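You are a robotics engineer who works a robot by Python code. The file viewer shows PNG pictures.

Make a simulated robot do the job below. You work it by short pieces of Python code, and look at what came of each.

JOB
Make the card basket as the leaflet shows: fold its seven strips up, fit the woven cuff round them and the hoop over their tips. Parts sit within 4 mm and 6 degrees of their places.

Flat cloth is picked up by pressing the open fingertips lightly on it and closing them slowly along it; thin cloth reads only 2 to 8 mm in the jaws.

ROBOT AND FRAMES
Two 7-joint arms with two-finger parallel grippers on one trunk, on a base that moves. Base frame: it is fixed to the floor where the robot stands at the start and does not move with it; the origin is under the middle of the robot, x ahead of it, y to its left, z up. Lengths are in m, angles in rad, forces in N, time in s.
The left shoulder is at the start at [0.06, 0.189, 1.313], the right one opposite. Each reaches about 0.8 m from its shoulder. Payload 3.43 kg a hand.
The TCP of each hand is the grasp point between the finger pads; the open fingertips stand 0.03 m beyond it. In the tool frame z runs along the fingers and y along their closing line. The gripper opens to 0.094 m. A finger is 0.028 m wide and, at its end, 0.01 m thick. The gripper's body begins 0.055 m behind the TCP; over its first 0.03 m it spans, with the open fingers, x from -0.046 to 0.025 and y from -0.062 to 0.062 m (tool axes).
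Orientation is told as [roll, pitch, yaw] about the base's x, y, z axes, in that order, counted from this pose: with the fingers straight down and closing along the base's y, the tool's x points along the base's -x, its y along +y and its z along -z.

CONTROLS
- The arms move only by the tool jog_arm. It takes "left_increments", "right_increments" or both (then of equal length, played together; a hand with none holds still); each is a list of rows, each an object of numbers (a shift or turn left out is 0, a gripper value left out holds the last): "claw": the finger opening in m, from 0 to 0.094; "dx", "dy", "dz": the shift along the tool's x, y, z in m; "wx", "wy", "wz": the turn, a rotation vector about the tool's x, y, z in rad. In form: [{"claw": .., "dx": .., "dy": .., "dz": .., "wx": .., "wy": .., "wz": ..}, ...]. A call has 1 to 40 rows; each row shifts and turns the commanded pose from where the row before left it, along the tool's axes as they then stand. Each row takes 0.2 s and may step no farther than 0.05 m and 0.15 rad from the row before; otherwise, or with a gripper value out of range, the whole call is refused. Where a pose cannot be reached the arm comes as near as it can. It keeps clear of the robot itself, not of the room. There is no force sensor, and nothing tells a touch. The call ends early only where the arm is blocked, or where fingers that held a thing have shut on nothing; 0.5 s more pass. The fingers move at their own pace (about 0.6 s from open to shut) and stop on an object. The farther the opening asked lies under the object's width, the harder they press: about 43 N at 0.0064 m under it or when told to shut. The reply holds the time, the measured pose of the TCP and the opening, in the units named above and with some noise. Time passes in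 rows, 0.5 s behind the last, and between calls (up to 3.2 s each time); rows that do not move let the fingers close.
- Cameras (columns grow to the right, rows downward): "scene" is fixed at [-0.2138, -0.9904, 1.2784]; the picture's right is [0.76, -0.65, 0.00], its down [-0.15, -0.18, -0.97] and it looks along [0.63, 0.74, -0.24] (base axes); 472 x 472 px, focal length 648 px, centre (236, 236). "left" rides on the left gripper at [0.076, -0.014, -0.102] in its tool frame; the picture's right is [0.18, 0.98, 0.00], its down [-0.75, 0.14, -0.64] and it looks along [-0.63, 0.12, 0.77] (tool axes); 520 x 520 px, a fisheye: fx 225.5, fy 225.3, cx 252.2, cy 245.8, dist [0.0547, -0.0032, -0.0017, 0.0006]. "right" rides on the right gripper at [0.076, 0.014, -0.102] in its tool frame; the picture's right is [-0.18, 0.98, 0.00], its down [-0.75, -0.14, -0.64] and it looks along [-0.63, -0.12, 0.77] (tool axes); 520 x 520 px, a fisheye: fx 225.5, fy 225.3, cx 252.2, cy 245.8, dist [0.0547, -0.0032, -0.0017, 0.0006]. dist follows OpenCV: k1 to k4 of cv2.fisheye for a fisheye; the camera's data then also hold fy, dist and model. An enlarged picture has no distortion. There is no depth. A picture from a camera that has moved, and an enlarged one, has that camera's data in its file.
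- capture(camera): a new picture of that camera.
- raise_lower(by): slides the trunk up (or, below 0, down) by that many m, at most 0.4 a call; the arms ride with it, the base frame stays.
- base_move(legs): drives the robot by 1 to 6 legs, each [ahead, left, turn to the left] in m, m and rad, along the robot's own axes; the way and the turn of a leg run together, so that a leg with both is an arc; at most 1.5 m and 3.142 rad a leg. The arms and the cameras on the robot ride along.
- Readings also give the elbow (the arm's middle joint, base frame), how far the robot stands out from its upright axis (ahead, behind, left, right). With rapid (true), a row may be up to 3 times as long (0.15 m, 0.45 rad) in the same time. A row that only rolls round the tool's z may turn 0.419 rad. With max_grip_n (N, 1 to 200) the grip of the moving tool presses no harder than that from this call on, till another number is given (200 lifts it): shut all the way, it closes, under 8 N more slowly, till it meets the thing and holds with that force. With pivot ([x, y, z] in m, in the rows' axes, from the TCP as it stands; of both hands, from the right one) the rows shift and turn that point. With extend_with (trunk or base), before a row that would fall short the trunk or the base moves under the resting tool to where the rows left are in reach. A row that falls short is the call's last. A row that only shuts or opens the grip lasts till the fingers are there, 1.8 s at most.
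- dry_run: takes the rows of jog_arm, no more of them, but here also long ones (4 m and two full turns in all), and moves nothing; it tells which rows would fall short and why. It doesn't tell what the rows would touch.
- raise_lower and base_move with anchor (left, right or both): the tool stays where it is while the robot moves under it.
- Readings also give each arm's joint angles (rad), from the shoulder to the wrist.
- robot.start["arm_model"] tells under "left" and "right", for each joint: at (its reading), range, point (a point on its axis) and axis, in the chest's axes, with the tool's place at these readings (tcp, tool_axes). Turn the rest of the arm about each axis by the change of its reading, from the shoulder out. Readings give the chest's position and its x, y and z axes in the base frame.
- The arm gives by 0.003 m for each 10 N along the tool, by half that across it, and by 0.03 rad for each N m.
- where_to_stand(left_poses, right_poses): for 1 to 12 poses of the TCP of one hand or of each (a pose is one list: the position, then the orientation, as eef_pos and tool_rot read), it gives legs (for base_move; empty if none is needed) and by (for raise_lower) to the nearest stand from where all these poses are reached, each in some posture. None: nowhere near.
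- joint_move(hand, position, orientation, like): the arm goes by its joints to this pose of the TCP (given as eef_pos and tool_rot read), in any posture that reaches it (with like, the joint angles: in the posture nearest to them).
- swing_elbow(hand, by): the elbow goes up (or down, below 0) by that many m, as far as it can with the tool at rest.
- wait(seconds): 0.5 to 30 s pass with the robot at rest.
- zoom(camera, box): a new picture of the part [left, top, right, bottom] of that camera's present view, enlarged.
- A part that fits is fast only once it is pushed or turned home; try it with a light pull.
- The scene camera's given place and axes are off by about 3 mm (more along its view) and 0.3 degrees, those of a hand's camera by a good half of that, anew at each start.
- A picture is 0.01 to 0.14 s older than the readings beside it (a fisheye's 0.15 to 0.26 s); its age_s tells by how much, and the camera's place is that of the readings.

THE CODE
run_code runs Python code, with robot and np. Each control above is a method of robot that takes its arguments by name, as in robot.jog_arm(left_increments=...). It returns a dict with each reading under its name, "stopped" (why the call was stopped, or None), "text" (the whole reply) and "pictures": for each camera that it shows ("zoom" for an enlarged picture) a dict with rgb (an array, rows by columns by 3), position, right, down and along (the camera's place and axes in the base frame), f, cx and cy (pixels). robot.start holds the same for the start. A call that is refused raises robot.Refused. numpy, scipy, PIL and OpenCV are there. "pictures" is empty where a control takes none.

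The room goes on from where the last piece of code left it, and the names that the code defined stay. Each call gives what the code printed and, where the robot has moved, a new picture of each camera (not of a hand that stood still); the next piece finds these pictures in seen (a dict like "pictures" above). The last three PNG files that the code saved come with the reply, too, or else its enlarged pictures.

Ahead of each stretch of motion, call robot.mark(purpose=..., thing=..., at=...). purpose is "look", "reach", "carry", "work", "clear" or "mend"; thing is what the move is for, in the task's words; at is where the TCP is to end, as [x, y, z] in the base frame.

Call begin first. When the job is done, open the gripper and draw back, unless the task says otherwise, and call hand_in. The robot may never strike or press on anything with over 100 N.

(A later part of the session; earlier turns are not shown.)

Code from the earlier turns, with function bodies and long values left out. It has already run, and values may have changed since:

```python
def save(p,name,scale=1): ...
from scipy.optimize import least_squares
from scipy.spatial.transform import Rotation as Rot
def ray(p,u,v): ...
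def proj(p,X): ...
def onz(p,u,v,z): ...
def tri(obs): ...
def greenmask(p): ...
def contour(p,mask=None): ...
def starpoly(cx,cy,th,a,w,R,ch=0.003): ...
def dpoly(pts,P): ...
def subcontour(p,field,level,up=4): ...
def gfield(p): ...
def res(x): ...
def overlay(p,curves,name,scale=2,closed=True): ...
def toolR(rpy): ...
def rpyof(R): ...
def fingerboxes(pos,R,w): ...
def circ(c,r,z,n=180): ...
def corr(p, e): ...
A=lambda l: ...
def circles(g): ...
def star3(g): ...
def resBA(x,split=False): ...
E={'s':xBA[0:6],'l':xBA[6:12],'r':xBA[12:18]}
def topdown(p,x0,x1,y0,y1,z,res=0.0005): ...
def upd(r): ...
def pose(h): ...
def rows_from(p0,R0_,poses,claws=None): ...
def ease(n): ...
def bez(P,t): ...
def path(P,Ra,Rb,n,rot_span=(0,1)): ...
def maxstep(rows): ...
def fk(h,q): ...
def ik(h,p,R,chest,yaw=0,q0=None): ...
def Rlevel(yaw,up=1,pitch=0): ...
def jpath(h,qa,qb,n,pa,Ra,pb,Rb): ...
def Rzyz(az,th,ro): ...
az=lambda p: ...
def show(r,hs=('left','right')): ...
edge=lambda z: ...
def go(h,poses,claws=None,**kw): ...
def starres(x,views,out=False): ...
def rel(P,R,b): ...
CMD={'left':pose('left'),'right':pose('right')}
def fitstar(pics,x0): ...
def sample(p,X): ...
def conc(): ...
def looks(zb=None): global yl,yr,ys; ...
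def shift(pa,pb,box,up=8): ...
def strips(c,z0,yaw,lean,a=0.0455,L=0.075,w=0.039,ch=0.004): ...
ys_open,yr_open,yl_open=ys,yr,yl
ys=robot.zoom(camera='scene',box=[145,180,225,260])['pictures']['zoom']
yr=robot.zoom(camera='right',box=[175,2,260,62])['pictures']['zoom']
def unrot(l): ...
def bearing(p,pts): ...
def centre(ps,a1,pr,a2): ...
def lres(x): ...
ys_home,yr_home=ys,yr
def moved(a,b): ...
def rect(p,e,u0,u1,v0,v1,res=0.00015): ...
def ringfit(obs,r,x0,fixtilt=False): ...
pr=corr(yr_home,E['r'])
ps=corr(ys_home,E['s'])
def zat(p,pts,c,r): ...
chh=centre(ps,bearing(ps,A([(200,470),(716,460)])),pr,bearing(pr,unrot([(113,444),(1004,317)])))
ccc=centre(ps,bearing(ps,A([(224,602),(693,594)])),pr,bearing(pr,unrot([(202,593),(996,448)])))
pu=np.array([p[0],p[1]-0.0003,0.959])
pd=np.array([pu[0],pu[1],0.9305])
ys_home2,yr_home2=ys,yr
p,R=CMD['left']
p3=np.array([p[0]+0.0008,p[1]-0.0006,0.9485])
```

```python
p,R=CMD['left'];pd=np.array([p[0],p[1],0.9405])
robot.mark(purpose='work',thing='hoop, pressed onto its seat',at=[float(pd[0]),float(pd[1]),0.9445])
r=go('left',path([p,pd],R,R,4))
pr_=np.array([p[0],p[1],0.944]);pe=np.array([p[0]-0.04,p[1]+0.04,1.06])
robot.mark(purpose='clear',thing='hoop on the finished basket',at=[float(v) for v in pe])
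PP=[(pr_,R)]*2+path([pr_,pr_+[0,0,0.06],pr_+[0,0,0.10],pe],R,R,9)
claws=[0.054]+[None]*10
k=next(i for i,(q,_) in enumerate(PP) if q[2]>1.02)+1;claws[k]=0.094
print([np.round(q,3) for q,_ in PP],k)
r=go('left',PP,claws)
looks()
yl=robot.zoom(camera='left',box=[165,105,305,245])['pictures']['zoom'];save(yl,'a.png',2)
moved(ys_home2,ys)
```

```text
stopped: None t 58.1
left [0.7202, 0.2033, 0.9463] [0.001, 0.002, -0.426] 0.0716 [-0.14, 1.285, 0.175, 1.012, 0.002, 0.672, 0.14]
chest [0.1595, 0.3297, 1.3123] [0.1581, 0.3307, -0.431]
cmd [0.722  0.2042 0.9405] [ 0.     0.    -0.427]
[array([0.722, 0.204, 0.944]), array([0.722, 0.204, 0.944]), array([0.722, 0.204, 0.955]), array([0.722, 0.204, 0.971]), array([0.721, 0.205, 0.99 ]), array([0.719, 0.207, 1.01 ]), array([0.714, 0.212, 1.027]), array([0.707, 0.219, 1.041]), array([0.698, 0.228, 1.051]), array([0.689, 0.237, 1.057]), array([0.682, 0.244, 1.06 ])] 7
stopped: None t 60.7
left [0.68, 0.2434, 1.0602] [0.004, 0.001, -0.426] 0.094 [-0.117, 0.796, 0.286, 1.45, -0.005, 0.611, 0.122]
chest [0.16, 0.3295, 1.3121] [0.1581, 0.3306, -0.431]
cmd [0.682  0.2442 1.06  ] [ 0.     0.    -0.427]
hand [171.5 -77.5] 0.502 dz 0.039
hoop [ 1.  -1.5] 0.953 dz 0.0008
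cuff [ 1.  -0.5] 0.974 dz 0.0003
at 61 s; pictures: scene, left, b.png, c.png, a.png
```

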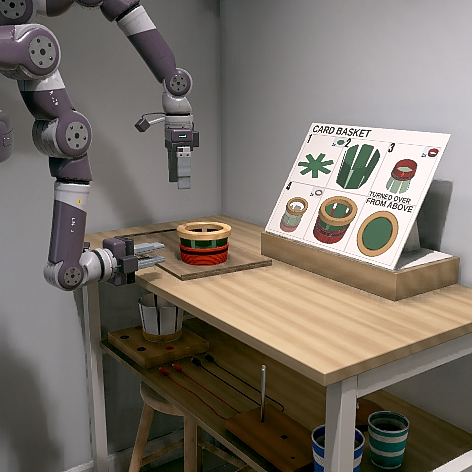

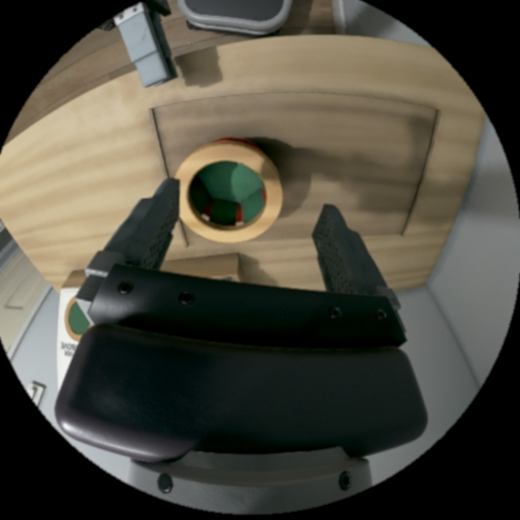

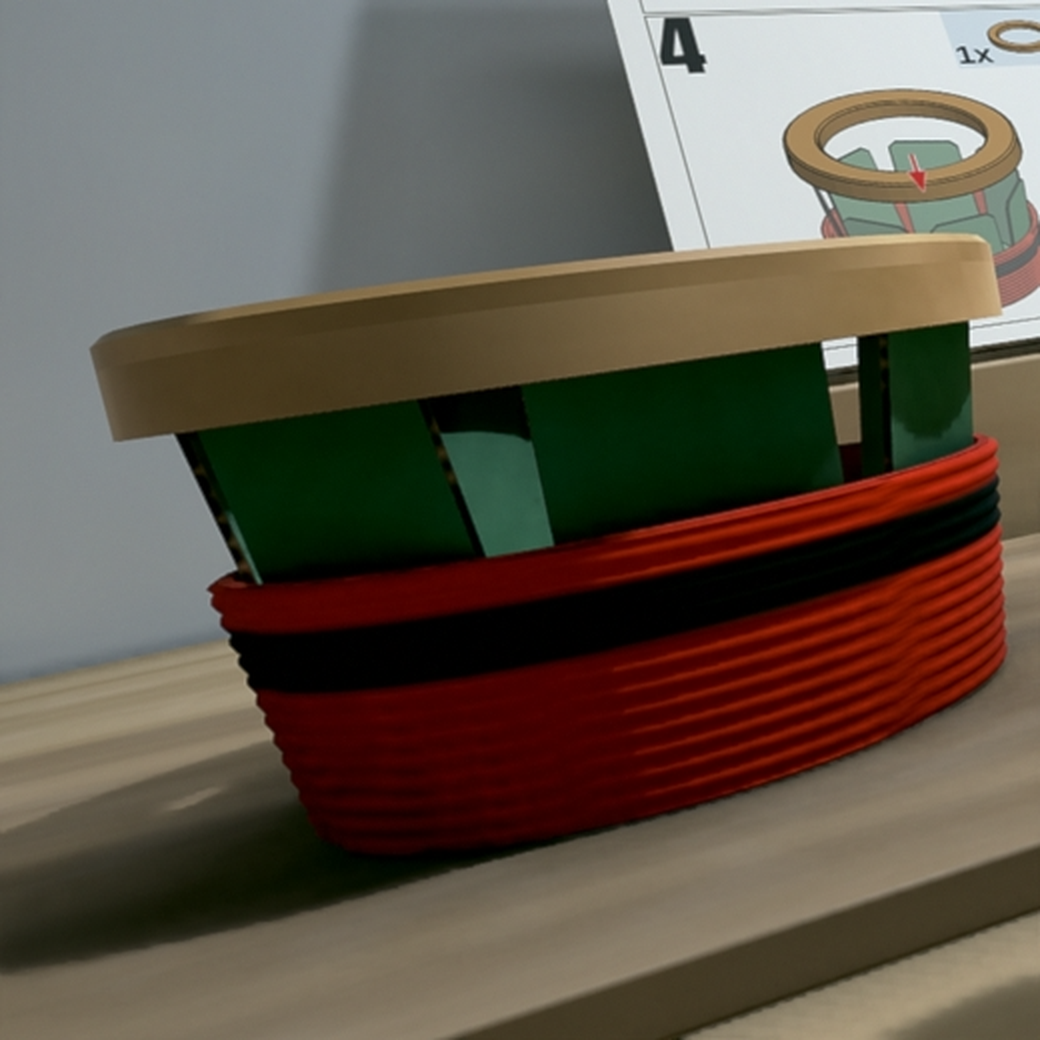

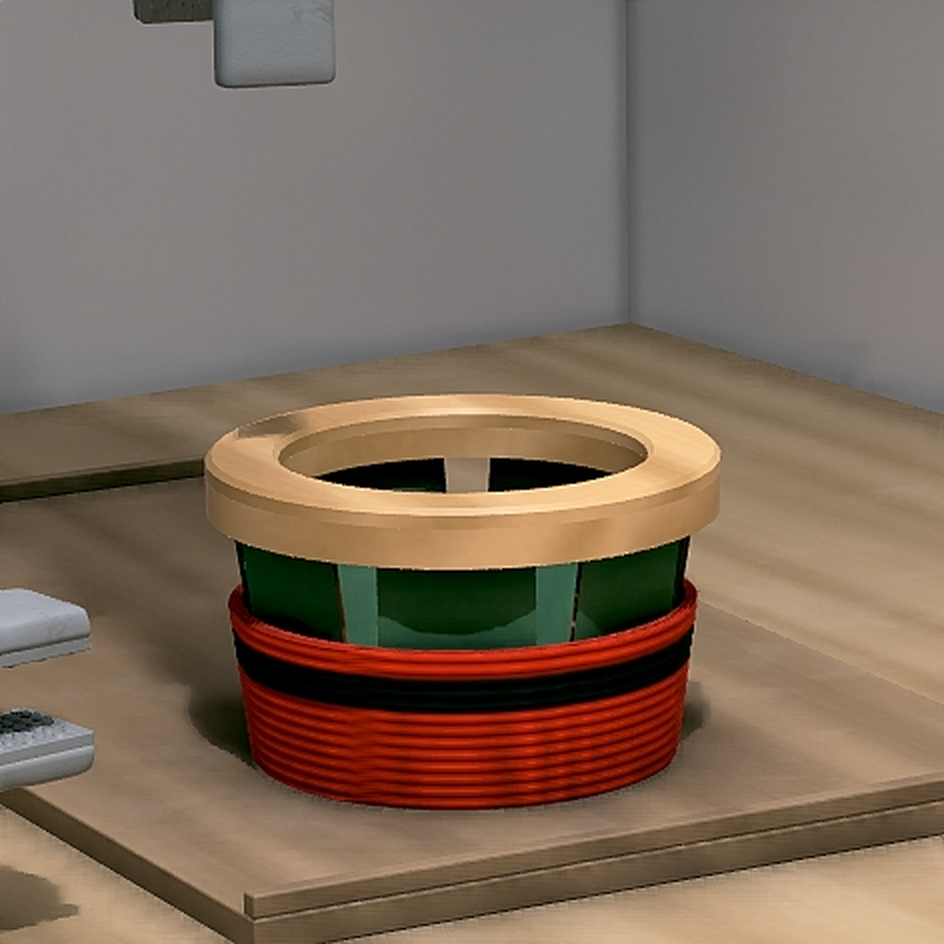

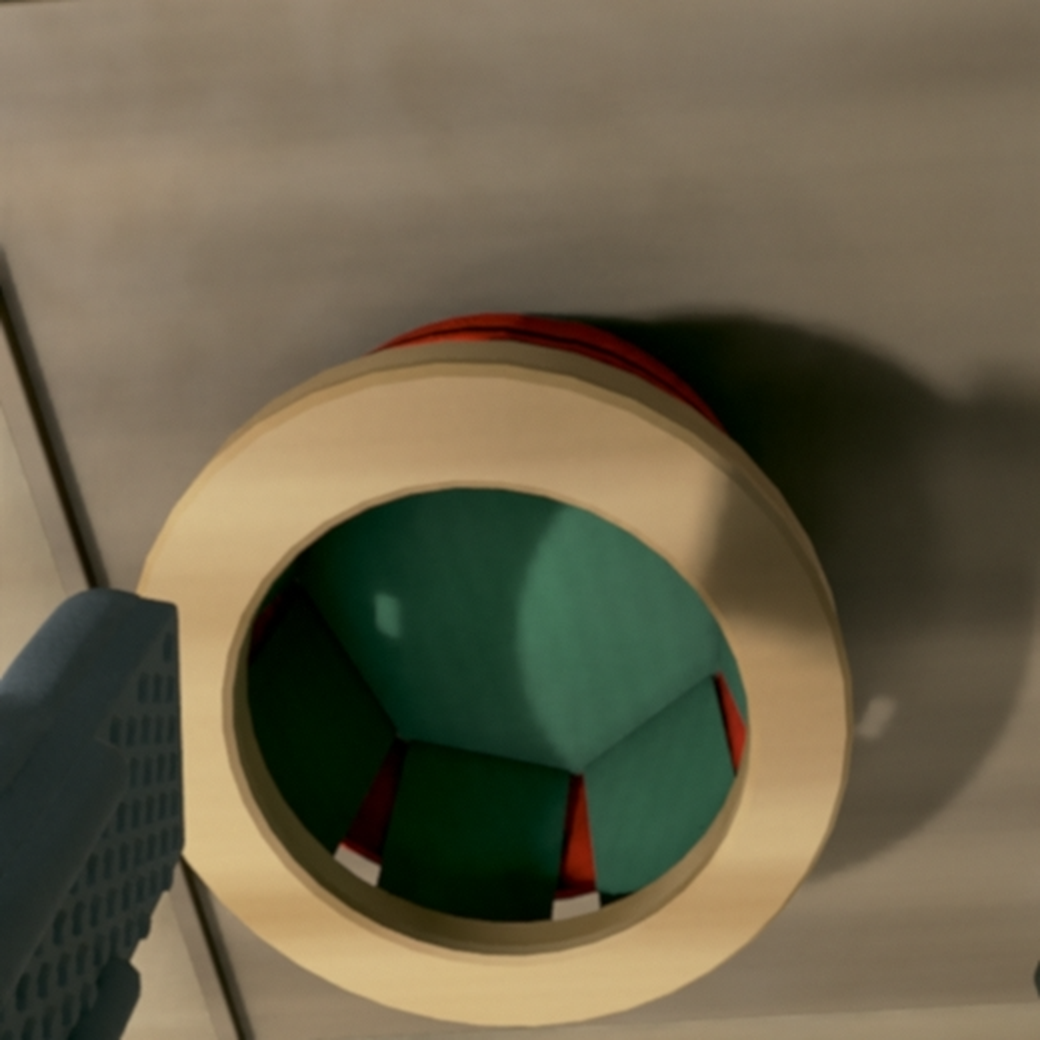

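```python
ys_f,yr_f=ys,yr
pr=corr(yr_f,E['r']);ps=corr(ys_f,E['s'])
chh=centre(ps,bearing(ps,A([(205,468),(721,458)])),pr,bearing(pr,unrot([(114,441),(1002,315)])))
ccc=centre(ps,bearing(ps,A([(229,603),(698,595)])),pr,bearing(pr,unrot([(208,590),(999,446)])));print(chh,ccc,'offset',chh[0]-ccc[0])
hb=zat(pr,unrot([(114,441),(418,400),(523,386),(820,343),(1002,315)]),chh[0],0.0654);cb_=zat(pr,unrot([(400,856),(600,836),(800,779),(950,706)]),ccc[0],0.0535)
print('hoop bottom',hb,'cuff bottom',cb_,hb.mean()-cb_.mean())
ys2=robot.zoom(camera='scene',box=[155,180,255,280])['pictures']['zoom']
print(shift(ys_f,ys2,(200,390,725,575)),shift(ys_f,ys2,(245,645,675,810)))
```

```text
(array([0.7201, 0.2029]), np.float64(0.06531777312824533), np.float64(0.0651664616509753)) (array([0.7194, 0.2026]), np.float64(0.05966883966758834), np.float64(0.059723357659696885)) offset [0.0008 0.0004]
hoop bottom [0.9147 0.9143 0.9141 0.9141 0.9144] cuff bottom [0.8497 0.8489 0.849  0.8501] 0.06488675822513379
(array([0., 0.]), 0.9998375773429871) (array([0., 0.]), 0.9995293021202087)
at 61 s; pictures: 237_zoom.png
```

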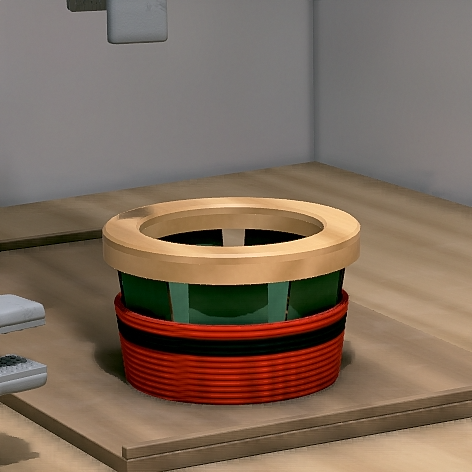

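Request:
hand_in()

```text
Handed in.
```

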